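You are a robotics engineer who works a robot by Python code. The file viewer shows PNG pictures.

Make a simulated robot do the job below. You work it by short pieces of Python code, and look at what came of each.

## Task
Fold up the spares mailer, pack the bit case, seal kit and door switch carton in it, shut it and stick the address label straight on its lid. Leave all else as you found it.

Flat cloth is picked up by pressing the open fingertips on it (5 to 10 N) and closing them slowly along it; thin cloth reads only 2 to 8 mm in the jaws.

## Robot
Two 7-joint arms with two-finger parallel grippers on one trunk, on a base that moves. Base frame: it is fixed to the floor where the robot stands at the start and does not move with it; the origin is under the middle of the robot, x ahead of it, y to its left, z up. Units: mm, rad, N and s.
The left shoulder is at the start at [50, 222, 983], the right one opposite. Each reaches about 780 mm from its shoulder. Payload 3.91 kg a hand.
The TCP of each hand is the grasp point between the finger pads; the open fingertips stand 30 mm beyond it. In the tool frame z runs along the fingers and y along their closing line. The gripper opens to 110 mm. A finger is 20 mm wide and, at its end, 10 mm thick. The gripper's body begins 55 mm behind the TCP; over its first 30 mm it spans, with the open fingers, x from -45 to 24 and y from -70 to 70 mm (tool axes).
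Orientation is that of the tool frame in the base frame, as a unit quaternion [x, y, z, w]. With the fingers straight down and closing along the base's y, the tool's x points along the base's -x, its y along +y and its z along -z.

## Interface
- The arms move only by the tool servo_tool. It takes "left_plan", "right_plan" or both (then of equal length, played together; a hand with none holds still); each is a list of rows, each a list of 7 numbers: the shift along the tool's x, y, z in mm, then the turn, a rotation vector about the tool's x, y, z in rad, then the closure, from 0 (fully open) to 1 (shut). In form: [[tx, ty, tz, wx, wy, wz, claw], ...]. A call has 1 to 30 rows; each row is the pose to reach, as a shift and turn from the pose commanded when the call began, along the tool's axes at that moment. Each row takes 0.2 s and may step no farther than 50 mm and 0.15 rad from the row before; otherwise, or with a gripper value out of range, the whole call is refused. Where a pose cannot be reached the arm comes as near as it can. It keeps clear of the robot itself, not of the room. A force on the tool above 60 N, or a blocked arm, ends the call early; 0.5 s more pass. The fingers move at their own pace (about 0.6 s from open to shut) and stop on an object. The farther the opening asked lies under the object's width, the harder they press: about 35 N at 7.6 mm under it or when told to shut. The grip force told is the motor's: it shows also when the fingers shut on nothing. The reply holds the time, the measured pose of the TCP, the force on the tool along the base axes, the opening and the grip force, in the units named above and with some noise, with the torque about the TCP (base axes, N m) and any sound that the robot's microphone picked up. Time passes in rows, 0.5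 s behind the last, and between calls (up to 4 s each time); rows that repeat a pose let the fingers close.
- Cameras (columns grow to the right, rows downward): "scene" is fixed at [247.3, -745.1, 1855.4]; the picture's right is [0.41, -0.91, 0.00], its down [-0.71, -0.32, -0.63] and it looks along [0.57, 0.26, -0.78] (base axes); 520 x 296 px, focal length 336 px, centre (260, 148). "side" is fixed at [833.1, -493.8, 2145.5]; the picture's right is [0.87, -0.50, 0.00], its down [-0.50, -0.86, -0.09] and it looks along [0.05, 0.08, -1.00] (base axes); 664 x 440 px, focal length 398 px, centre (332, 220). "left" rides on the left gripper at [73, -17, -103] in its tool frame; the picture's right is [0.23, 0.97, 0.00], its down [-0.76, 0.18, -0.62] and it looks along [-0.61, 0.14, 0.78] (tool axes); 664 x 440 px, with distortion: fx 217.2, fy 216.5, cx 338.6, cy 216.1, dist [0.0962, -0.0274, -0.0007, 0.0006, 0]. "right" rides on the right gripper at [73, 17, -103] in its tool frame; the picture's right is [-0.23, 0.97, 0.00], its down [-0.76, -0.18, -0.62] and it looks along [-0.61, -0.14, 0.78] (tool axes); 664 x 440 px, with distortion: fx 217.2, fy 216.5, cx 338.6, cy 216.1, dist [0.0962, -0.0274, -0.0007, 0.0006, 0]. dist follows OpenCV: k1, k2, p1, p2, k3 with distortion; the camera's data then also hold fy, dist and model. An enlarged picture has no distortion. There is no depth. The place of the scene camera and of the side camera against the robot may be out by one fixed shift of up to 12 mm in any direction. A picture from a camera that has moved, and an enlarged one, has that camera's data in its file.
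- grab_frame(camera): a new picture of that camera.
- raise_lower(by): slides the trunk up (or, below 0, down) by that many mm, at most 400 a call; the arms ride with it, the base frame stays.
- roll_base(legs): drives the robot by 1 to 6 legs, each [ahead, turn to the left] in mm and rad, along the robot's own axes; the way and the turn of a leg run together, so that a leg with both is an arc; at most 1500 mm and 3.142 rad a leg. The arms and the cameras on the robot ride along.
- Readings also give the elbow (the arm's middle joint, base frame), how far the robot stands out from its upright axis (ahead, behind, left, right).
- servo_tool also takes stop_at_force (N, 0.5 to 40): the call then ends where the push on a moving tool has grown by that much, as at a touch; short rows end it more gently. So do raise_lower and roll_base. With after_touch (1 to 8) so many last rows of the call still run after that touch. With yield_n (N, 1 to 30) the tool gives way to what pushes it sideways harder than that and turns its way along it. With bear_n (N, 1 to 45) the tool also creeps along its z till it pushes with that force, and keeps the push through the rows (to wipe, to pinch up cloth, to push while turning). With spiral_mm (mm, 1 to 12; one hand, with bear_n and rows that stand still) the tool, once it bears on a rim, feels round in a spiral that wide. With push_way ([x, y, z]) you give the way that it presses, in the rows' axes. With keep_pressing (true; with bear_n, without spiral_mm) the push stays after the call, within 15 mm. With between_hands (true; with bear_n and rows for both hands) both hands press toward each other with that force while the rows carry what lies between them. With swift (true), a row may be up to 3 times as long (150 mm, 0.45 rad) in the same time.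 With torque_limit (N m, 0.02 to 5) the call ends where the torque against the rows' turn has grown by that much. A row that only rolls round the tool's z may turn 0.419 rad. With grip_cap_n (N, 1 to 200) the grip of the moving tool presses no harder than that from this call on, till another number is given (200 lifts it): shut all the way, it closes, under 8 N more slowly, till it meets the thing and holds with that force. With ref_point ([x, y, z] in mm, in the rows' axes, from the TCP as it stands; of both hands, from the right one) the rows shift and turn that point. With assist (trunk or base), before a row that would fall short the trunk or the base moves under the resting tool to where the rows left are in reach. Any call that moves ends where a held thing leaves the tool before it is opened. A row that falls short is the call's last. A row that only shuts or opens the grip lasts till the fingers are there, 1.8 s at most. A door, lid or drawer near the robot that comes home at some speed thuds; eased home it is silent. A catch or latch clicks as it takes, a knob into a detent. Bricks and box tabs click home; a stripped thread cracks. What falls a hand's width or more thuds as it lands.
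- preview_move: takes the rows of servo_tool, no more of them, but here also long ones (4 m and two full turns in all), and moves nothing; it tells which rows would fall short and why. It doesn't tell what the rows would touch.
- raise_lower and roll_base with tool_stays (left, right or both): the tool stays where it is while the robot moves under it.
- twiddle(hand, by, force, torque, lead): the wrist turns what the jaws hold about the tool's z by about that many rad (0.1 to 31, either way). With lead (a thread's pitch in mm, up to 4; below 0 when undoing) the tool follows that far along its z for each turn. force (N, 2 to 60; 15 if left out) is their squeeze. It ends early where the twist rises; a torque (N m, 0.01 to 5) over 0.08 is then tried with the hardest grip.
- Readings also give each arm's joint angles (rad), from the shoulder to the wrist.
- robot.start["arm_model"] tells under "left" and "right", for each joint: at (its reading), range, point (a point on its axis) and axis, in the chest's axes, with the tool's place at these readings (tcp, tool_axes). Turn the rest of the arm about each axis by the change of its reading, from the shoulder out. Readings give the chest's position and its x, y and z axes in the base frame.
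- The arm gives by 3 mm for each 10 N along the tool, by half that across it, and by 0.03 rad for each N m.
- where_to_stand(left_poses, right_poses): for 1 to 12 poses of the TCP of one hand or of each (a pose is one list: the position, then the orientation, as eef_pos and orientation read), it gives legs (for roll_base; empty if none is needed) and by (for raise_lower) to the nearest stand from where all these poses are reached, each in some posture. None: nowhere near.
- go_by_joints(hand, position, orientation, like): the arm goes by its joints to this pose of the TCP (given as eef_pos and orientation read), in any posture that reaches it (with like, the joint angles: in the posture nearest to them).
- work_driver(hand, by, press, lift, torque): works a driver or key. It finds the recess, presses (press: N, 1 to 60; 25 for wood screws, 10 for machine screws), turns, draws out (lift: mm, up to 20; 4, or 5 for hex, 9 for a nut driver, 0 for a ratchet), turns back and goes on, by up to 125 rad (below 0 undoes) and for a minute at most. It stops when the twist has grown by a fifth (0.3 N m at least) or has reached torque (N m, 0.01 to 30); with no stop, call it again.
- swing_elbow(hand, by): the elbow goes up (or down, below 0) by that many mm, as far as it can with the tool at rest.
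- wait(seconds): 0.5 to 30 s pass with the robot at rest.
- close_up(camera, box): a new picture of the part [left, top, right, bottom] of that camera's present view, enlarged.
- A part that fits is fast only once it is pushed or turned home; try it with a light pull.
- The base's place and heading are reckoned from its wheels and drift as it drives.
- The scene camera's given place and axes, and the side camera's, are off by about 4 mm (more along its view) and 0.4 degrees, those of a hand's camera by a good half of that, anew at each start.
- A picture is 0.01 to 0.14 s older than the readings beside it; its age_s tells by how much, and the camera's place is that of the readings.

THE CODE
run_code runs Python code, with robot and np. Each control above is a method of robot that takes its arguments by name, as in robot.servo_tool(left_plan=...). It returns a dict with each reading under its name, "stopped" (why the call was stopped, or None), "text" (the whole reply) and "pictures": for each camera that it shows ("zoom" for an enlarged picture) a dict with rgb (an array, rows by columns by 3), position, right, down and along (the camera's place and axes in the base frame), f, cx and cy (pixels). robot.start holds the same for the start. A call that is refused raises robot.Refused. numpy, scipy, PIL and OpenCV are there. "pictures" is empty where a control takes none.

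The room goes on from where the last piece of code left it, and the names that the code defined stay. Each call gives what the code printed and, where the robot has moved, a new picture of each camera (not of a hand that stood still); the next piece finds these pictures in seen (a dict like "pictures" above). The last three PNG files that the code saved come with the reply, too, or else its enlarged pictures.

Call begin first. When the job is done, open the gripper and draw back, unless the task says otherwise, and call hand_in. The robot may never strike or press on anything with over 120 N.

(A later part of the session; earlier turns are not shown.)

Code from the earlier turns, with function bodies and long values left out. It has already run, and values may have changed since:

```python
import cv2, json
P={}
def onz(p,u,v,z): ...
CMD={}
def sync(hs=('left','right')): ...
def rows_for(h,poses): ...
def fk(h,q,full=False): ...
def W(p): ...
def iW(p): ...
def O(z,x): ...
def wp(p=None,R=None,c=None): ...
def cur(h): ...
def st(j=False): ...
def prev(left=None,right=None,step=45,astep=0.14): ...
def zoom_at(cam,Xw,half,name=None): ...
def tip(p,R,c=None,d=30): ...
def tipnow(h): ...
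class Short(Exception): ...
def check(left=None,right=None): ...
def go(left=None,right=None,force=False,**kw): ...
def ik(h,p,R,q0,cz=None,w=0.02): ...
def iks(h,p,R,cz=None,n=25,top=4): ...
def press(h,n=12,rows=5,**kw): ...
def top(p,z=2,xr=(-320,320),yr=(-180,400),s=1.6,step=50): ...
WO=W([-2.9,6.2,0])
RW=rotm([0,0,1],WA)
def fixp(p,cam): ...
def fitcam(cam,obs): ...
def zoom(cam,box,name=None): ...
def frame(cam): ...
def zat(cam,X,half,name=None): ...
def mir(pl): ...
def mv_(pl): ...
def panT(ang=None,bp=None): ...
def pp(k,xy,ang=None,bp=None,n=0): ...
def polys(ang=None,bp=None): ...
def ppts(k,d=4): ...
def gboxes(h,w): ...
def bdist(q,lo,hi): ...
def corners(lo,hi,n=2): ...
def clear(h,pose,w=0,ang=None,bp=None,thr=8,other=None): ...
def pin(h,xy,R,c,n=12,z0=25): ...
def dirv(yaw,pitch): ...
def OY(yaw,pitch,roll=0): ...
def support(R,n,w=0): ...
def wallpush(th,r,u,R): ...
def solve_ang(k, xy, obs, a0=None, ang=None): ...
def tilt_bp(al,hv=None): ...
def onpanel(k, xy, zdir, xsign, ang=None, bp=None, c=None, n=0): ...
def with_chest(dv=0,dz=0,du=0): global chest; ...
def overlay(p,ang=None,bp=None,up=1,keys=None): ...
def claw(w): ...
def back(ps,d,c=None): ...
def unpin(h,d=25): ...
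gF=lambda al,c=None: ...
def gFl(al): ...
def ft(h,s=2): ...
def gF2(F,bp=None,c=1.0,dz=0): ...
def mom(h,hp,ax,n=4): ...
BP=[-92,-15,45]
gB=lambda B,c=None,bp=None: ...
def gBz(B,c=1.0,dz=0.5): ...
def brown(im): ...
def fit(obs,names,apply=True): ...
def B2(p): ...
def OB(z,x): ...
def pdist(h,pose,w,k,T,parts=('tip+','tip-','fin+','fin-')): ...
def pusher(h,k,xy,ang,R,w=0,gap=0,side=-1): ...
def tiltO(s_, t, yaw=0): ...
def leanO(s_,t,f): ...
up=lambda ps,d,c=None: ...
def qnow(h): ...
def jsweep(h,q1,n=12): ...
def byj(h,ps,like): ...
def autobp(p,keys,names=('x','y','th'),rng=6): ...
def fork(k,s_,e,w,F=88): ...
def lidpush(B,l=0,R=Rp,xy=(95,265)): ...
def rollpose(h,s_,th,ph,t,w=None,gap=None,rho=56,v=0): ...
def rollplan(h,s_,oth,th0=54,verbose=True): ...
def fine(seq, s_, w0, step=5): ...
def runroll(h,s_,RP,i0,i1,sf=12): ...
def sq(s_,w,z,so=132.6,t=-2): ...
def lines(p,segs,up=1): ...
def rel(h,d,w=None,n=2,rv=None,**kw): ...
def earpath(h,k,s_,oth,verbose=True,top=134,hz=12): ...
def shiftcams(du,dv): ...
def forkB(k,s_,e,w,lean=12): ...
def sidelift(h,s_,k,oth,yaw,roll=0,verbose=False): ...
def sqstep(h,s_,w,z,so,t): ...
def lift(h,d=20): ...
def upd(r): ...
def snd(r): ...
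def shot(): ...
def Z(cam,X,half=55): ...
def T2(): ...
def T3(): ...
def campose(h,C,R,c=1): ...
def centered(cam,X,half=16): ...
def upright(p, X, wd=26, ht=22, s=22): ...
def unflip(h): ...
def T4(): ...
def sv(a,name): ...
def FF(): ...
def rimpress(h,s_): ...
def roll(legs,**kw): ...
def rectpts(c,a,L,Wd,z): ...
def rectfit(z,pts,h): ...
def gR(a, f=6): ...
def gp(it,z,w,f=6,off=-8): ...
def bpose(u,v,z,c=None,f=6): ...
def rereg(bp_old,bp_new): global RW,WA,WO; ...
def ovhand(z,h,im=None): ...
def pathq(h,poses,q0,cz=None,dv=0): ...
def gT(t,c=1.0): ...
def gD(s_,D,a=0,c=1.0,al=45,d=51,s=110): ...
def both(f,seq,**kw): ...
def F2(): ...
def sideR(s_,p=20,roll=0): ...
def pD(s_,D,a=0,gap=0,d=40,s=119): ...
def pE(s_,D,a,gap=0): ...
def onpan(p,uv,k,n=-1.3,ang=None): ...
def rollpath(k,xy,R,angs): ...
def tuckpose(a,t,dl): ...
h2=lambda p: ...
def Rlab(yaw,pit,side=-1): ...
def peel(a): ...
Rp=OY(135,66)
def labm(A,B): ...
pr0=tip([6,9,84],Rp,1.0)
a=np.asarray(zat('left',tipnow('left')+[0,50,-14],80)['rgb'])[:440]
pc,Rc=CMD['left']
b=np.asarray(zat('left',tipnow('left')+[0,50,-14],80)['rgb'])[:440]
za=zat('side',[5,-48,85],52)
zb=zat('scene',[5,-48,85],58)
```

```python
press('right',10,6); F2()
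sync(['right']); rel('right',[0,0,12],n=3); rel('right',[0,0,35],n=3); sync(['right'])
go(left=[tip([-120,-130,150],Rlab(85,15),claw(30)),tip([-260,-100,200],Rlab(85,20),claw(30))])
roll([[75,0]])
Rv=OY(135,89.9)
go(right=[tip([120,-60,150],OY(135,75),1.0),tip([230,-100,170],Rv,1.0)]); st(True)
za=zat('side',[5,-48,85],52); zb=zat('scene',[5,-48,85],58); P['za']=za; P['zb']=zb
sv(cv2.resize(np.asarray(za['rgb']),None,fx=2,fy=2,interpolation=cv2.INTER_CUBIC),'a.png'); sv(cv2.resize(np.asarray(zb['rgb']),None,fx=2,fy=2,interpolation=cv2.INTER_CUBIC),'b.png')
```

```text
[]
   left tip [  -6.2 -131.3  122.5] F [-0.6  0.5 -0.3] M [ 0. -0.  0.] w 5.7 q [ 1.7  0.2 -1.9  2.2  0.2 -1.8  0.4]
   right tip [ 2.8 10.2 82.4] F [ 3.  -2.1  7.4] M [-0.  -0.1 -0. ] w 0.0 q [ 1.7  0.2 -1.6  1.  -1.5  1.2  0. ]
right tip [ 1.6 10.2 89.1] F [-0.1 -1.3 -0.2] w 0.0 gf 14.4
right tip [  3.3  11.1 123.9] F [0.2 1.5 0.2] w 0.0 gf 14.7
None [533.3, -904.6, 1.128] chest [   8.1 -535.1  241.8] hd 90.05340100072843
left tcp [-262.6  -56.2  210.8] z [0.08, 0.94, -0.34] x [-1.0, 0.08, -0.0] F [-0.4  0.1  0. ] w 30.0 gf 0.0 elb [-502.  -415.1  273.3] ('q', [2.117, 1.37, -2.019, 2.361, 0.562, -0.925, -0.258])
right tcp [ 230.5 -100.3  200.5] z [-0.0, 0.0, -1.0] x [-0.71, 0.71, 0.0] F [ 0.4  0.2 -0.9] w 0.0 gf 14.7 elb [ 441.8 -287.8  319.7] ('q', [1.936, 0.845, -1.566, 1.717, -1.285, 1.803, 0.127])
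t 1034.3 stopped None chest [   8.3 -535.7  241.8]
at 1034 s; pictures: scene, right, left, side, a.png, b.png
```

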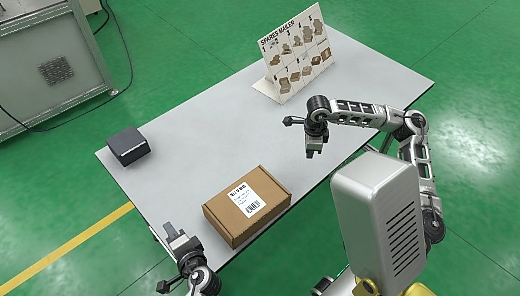

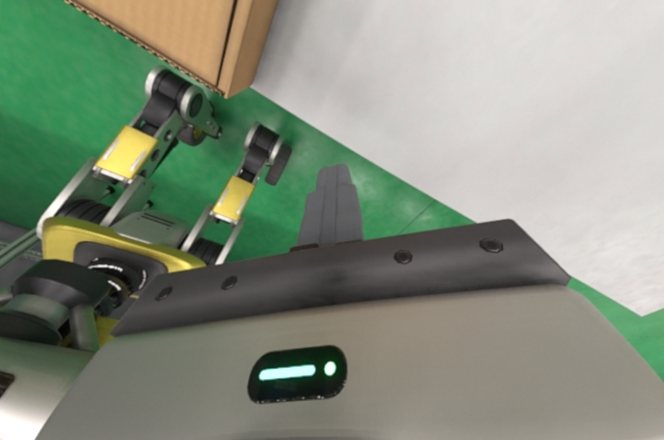

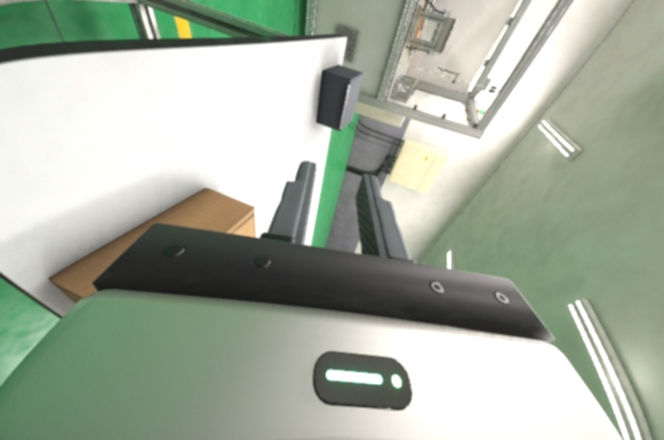

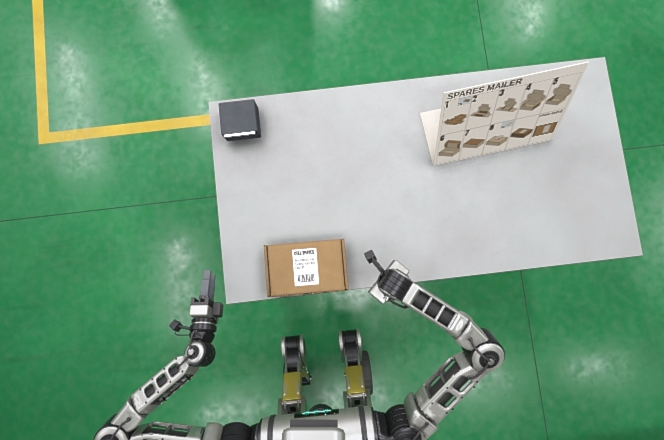

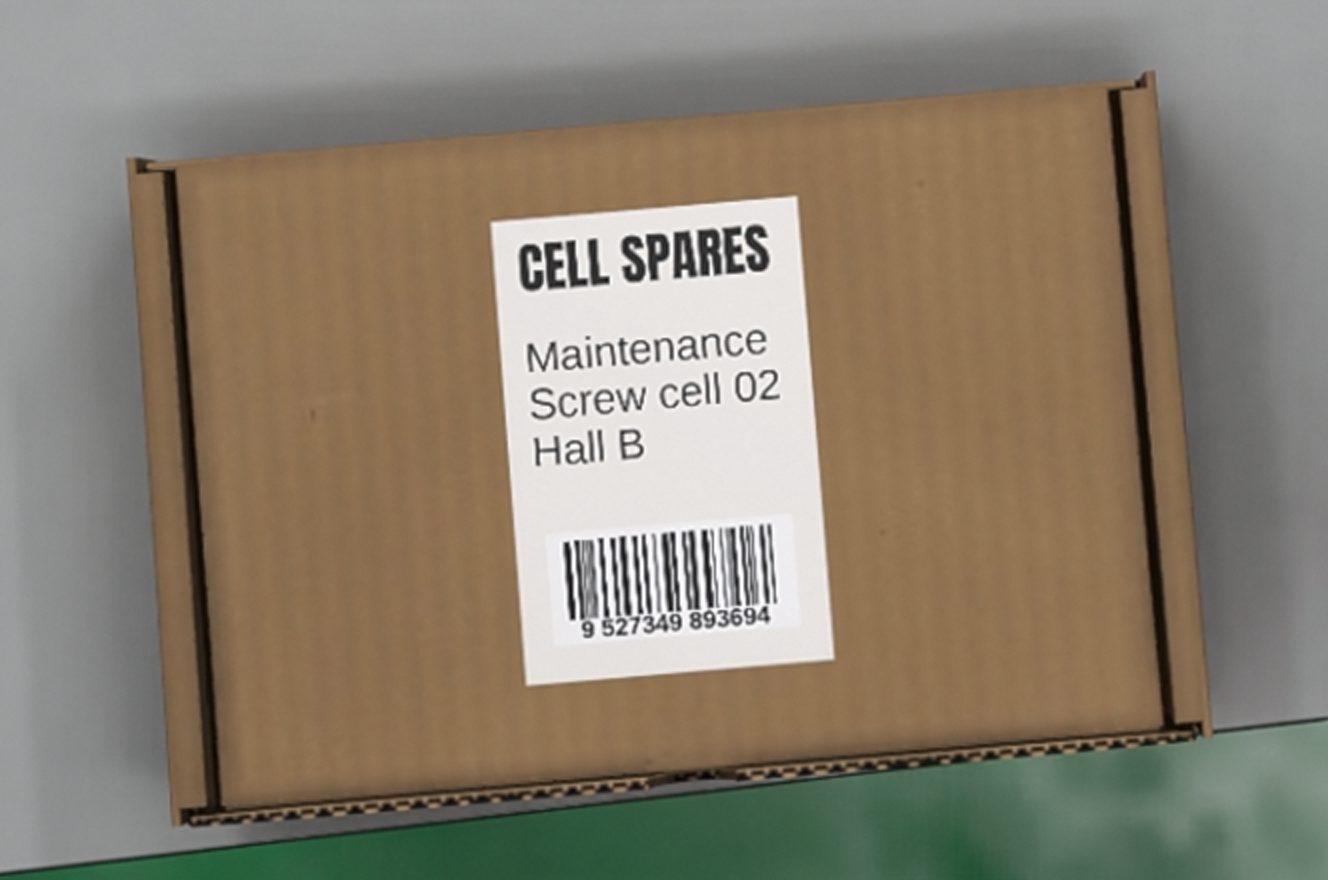

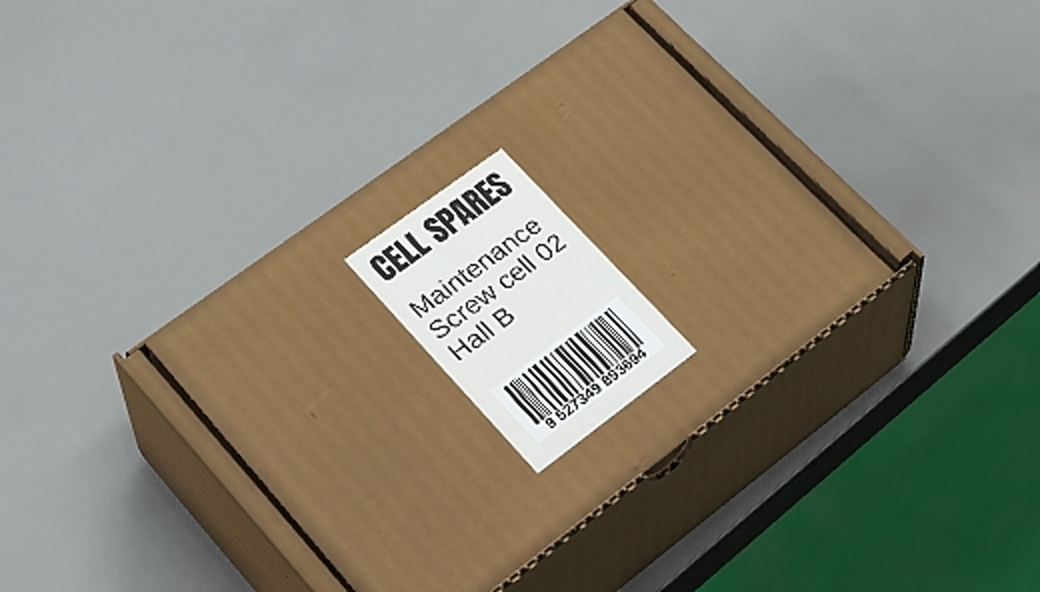

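```python
Rv=OY(180+BP[2],90)
print(check(right=[tip(B2([60,0,120]),Rv,1.0),tip(B2([-25,46,78]),Rv,1.0)]))
go(right=[tip(B2([100,-20,130]),Rv,1.0),tip(B2([0,2,100]),Rv,1.0)],astep=0.14)
for xy in [(0,2),(0,-43),(-25,-43),(25,-43),(25,2),(-25,2),(-25,46),(25,46),(0,46)]:
    go(right=[tip(B2([*xy,86]),Rv,1.0)],step=15)
    go(right=[tip(B2([*xy,72]),Rv,1.0)],step=2,stop_at_force=3,quiet=True)
    r=upd(robot.servo_tool(right_plan=[[0,0,0,0,0,0,1.0]]*7,bear_n=12)); sync(['right'])
    print(xy,tipnow('right'),RW.T@np.array(r['right_contact_force']))
    p,_=CMD['right']; go(right=[(p+[0,0,12],Rv,1.0)],step=5,quiet=True)
go(right=[tip(B2([0,20,130]),Rv,1.0),tip([240,-90,170],Rv,1.0)])
za=zat('side',[5,-48,85],52); zb=zat('scene',[5,-48,85],58); P['za']=za; P['zb']=zb
sv(cv2.resize(np.asarray(za['rgb']),None,fx=2,fy=2,interpolation=cv2.INTER_CUBIC),'a.png'); sv(cv2.resize(np.asarray(zb['rgb']),None,fx=2,fy=2,interpolation=cv2.INTER_CUBIC),'b.png')
```

```text
(True, 'every row is in reach')
(0, 2) [  5.1 -47.9  76.4] [-1.   1.8 11.3]
(0, -43) [  5.  -92.2  74.6] [ 2.5  1.3 11.7]
(-25, -43) [-21.1 -94.   76.4] [ 0.9 -0.8 11.5]
(25, -43) [ 30.5 -91.8  75.5] [ 2.  -0.3 11.1]
(25, 2) [ 29.  -47.2  76.8] [ 1.7 -0.3 11.1]
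(-25, 2) [-17.7 -47.5  78.4] [ 1.8 -0.6 11.7]
(-25, 46) [-21.   -4.   77.4] [ 1.6 -1.  13.2]
(25, 46) [32.6 -4.7 77.8] [ 0.1 -2.1 13.6]
(0, 46) [ 6.6 -3.1 77.6] [ 0.1 -0.9 12.6]
at 1084 s; pictures: scene, right, side, a.png, b.png
```

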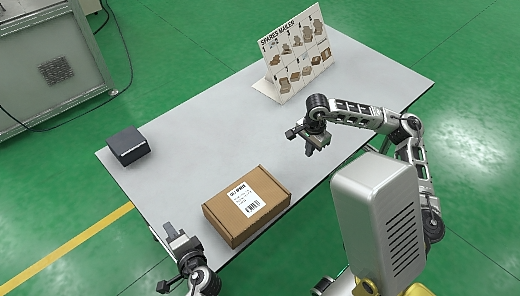

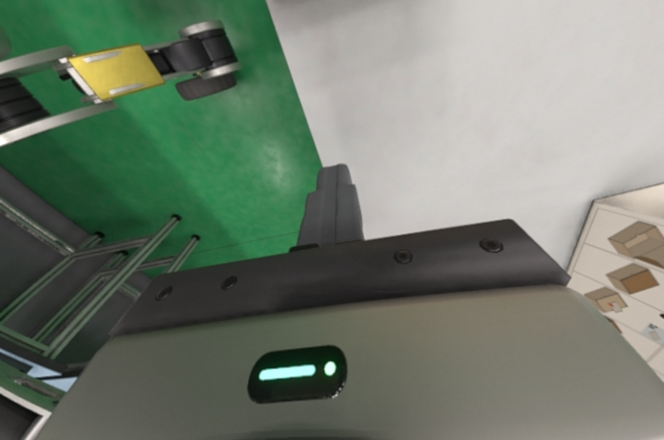

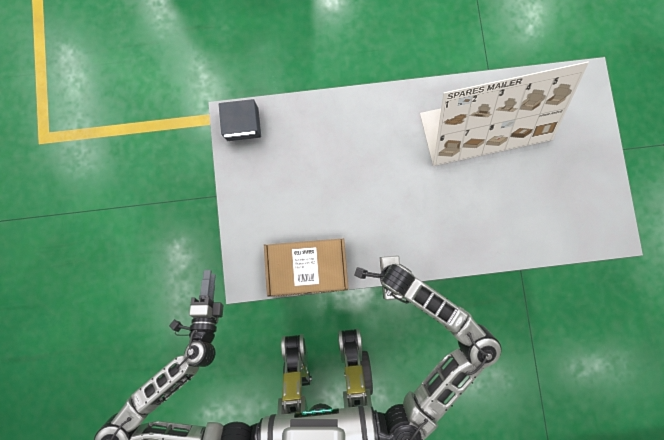

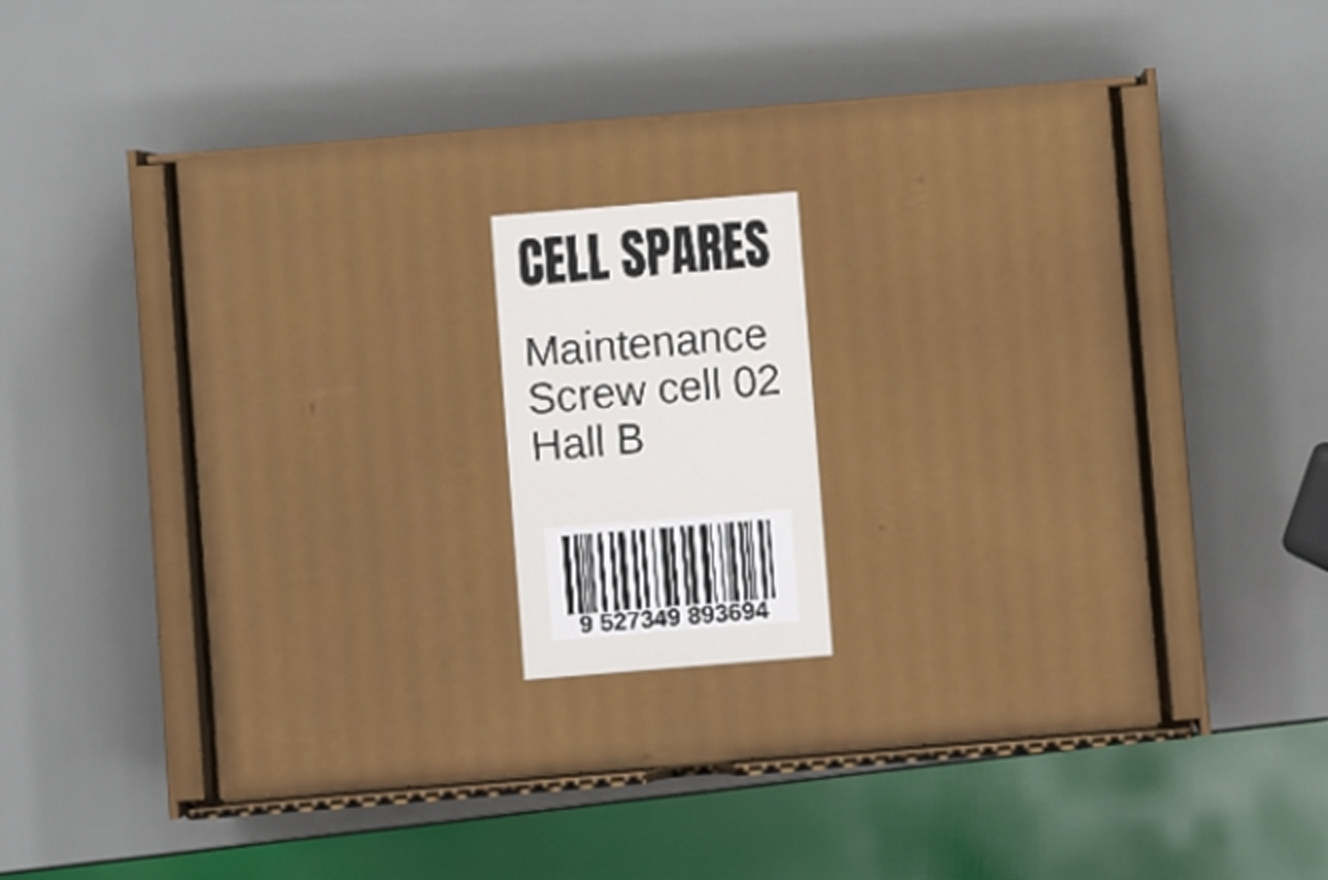

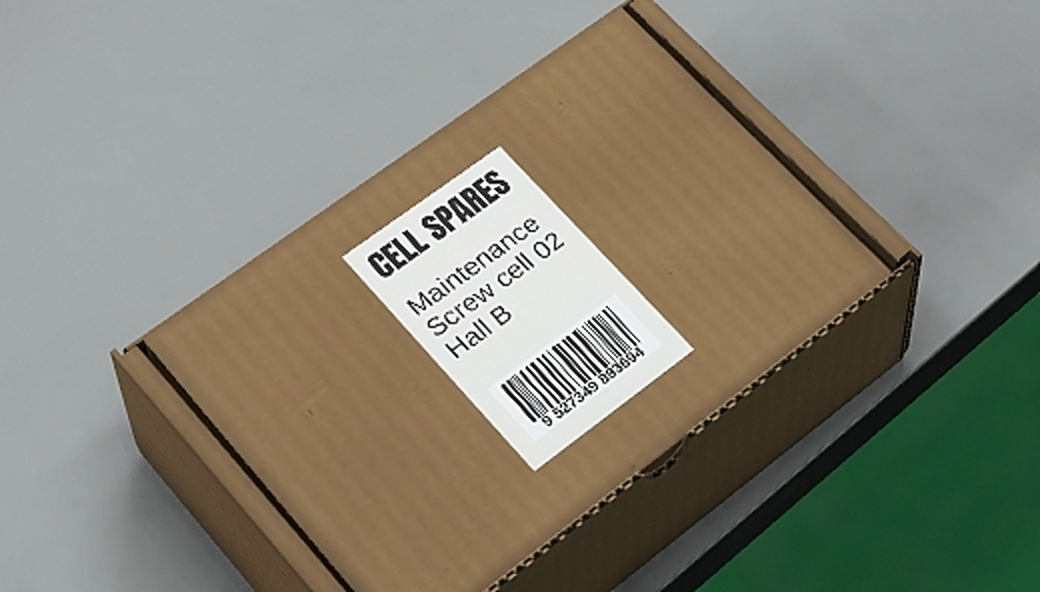

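```python
def corners_lab(z):
    g=cv2.cvtColor(np.asarray(z['rgb']).astype(np.uint8),cv2.COLOR_RGB2HSV)
    brown=((g[...,1]>70)&(g[...,0]<25)).astype(np.uint8)
    n,lb,stt,_=cv2.connectedComponentsWithStats(cv2.morphologyEx(brown,cv2.MORPH_CLOSE,np.ones((9,9),np.uint8))); k=1+np.argmax(stt[1:,4]); m=(lb==k).astype(np.uint8)
    cs,hi=cv2.findContours(m,cv2.RETR_CCOMP,cv2.CHAIN_APPROX_NONE); cs=sorted(cs,key=cv2.contourArea)[::-1]; out=[]
    for c in cs[:2]:
        X=np.array([iW(onz(z,u,v,WO[2]+79))[:2] for u,v in c[::3,0]],np.float32); (cx,cy),(w,h),a=cv2.minAreaRect(X); a=(a+45)%90-45; out.append((cx,cy,a,w,h))
    o=np.array(out); print('box',o[0].round(2),'label',o[1].round(2),'rel',(o[1]-o[0])[:3].round(2))
corners_lab(P['za'])
go(right=[tip(B2([60,0,125]),Rv,1.0),tip(B2([0,3,86]),Rv,1.0)])
go(right=[tip(B2([0,3,72]),Rv,1.0)],step=2,stop_at_force=3,quiet=True)
r=upd(robot.servo_tool(right_plan=[[0,0,0,0,0,0,1.0]]*4,bear_n=5)); sync(['right'])
p,R_=CMD['right']
r=upd(robot.servo_tool(right_plan=rows_for('right',[(p+RW@np.array([0,d,0]),R_,1.0) for d in (1,2,3,4,5,6,7,7)]),bear_n=5)); sync(['right']); F2()
p,_=CMD['right']; go(right=[(p+[0,0,14],Rv,1.0)],step=5,quiet=True)
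go(right=[tip(B2([0,20,130]),Rv,1.0),tip([250,-90,170],Rv,1.0)])
za=zat('side',[5,-48,85],52); P['za']=za; corners_lab(za); sv(za['rgb'],'a.png')
```

```text
box [  4.7 -48.8  -1.3 165.6 256.7] label [  3.7 -46.6  -1.3 116.3  78.1] rel [-1.1  2.2  0.1]
   left tip [-261.6  -29.3  201.1] F [-0.4 -0.2 -0.4] M [ 0. -0.  0.] w 30.0 q [ 2.1  1.4 -2.   2.4  0.6 -0.9 -0.3]
   right tip [  4.  -40.9  77.4] F [-0.1 -1.5  3.8] M [ 0.  -0.1  0. ] w 0.0 q [ 1.7  0.1 -1.6  1.2 -1.5  1.6 -0.5]
box [  4.4 -45.2  -1.2 165.  256.8] label [  3.3 -42.8  -1.1 116.2  78. ] rel [-1.1  2.4  0. ]
at 1094 s; pictures: scene, right, side, a.png
```

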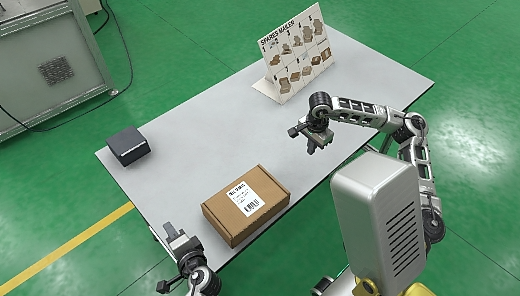

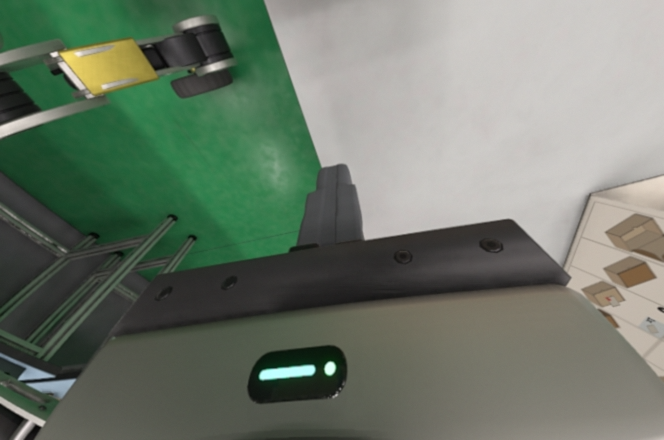

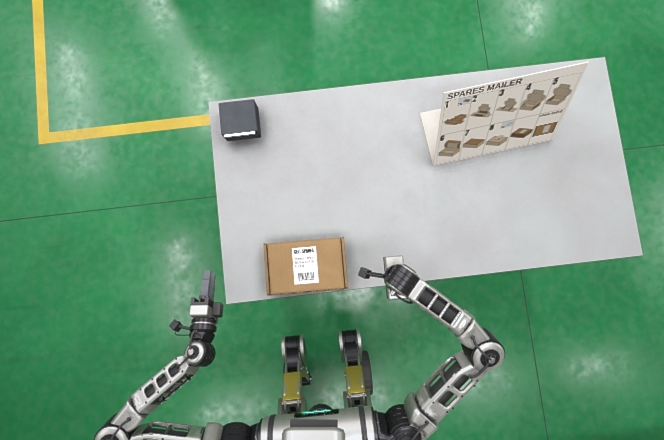

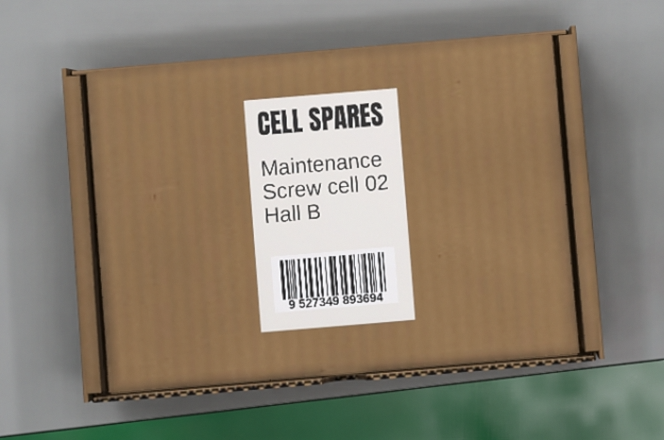

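```python
go(left=[tip([-280,-70,230],Rlab(85,20),0.0)],right=[tip([290,-130,210],Rv,0.0)])
roll([[-180,0]])
upd(robot.wait(seconds=20)); st()
s0=np.asarray(robot.start['pictures']['side']['rgb']); s1=np.asarray(frame('side')['rgb'])
sv(cv2.resize(np.concatenate([s0[30:330,190:660],s1[30:330,190:660]],1),None,fx=1.5,fy=1.5,interpolation=cv2.INTER_CUBIC),'a.png')
zb=zat('scene',[5,-45,60],62); sv(cv2.resize(np.asarray(zb['rgb']),None,fx=2,fy=2,interpolation=cv2.INTER_CUBIC),'b.png')
za=zat('side',[5,-48,85],52); corners_lab(za)
sv(zat('left',[5,-45,60],110)['rgb'],'c.png')
```

```text
None [460.4, -1065.1, 1.126] chest [   8.1 -708.   242.6] hd 90.0098029340168
left tcp [-280.7 -271.3  239.3] z [0.08, 0.94, -0.34] x [-1.0, 0.09, 0.0] F [ 0.2  0.1 -0.1] w 109.8 gf 0.0 elb [-512.5 -632.4  255.3] 
right tcp [ 289.1 -302.3  237. ] z [-0.0, 0.01, -1.0] x [-1.0, 0.02, 0.0] F [ 0.2 -0.1 -0.6] w 110.1 gf 0.1 elb [ 467.5 -500.1  322.2] 
t 1117.4 stopped None chest [   8.1 -708.5  242.6]
box [  4.3 -45.   -1.1 165.1 256.9] label [  3.3 -42.7  -1.1 116.2  78. ] rel [-1.   2.3 -0. ]
at 1117 s; pictures: scene, right, left, side, a.png, b.png, c.png
```

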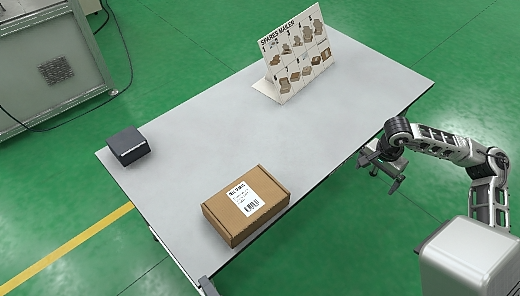

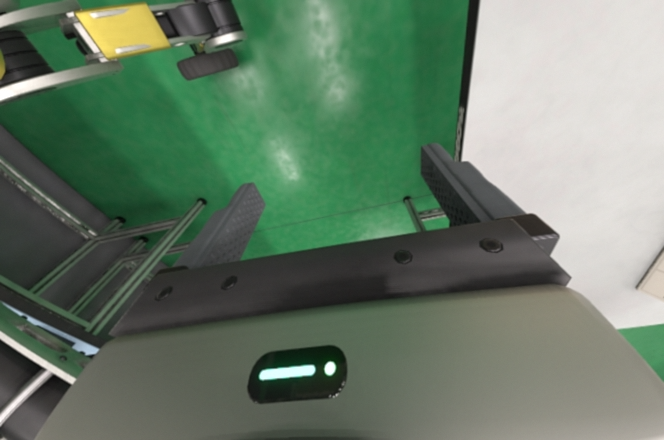

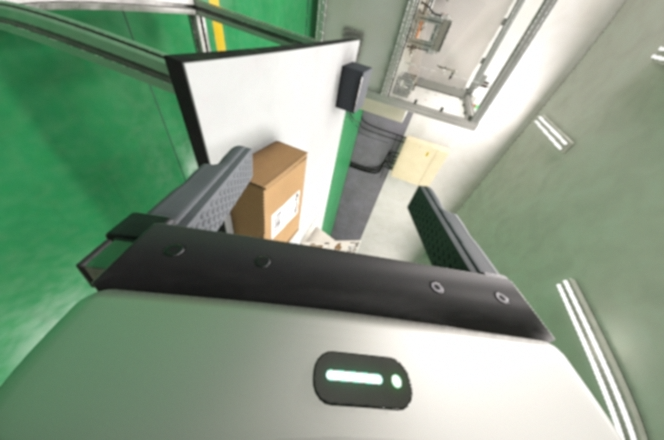

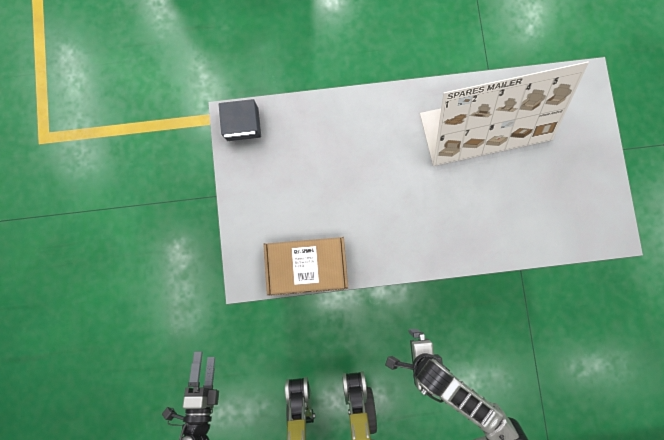

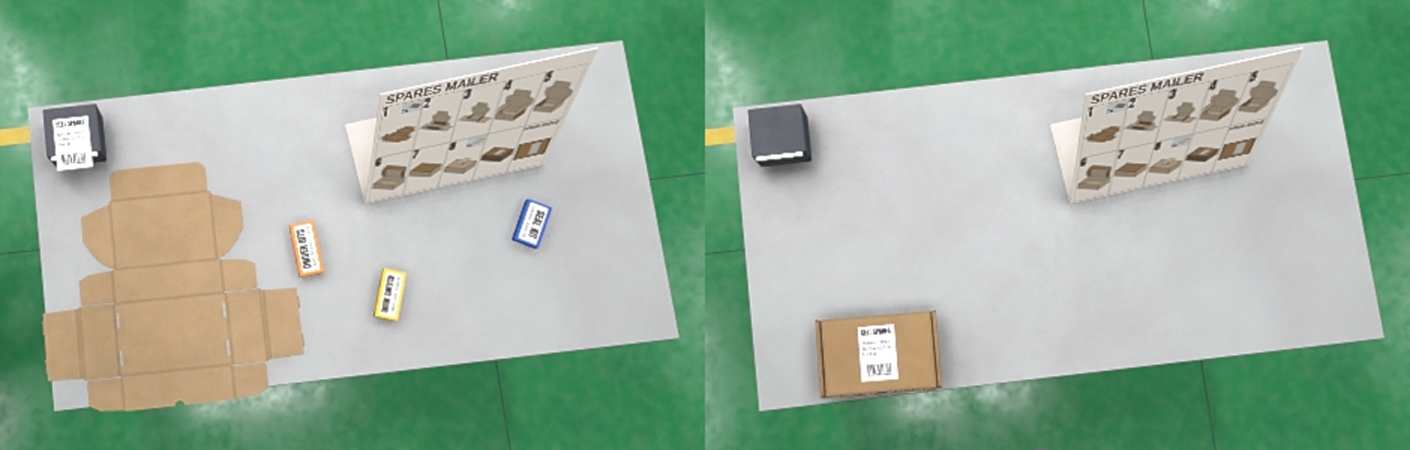

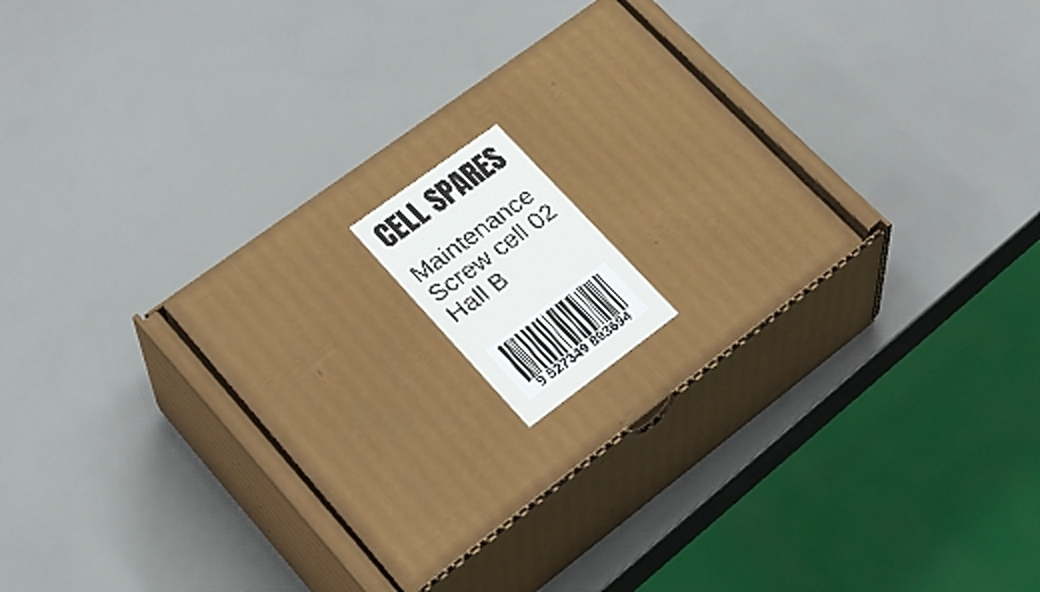

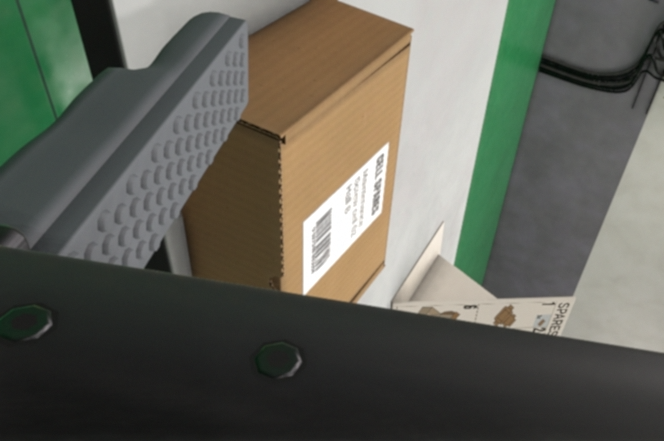

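Request:
hand_in()

```text
Handed in.
```

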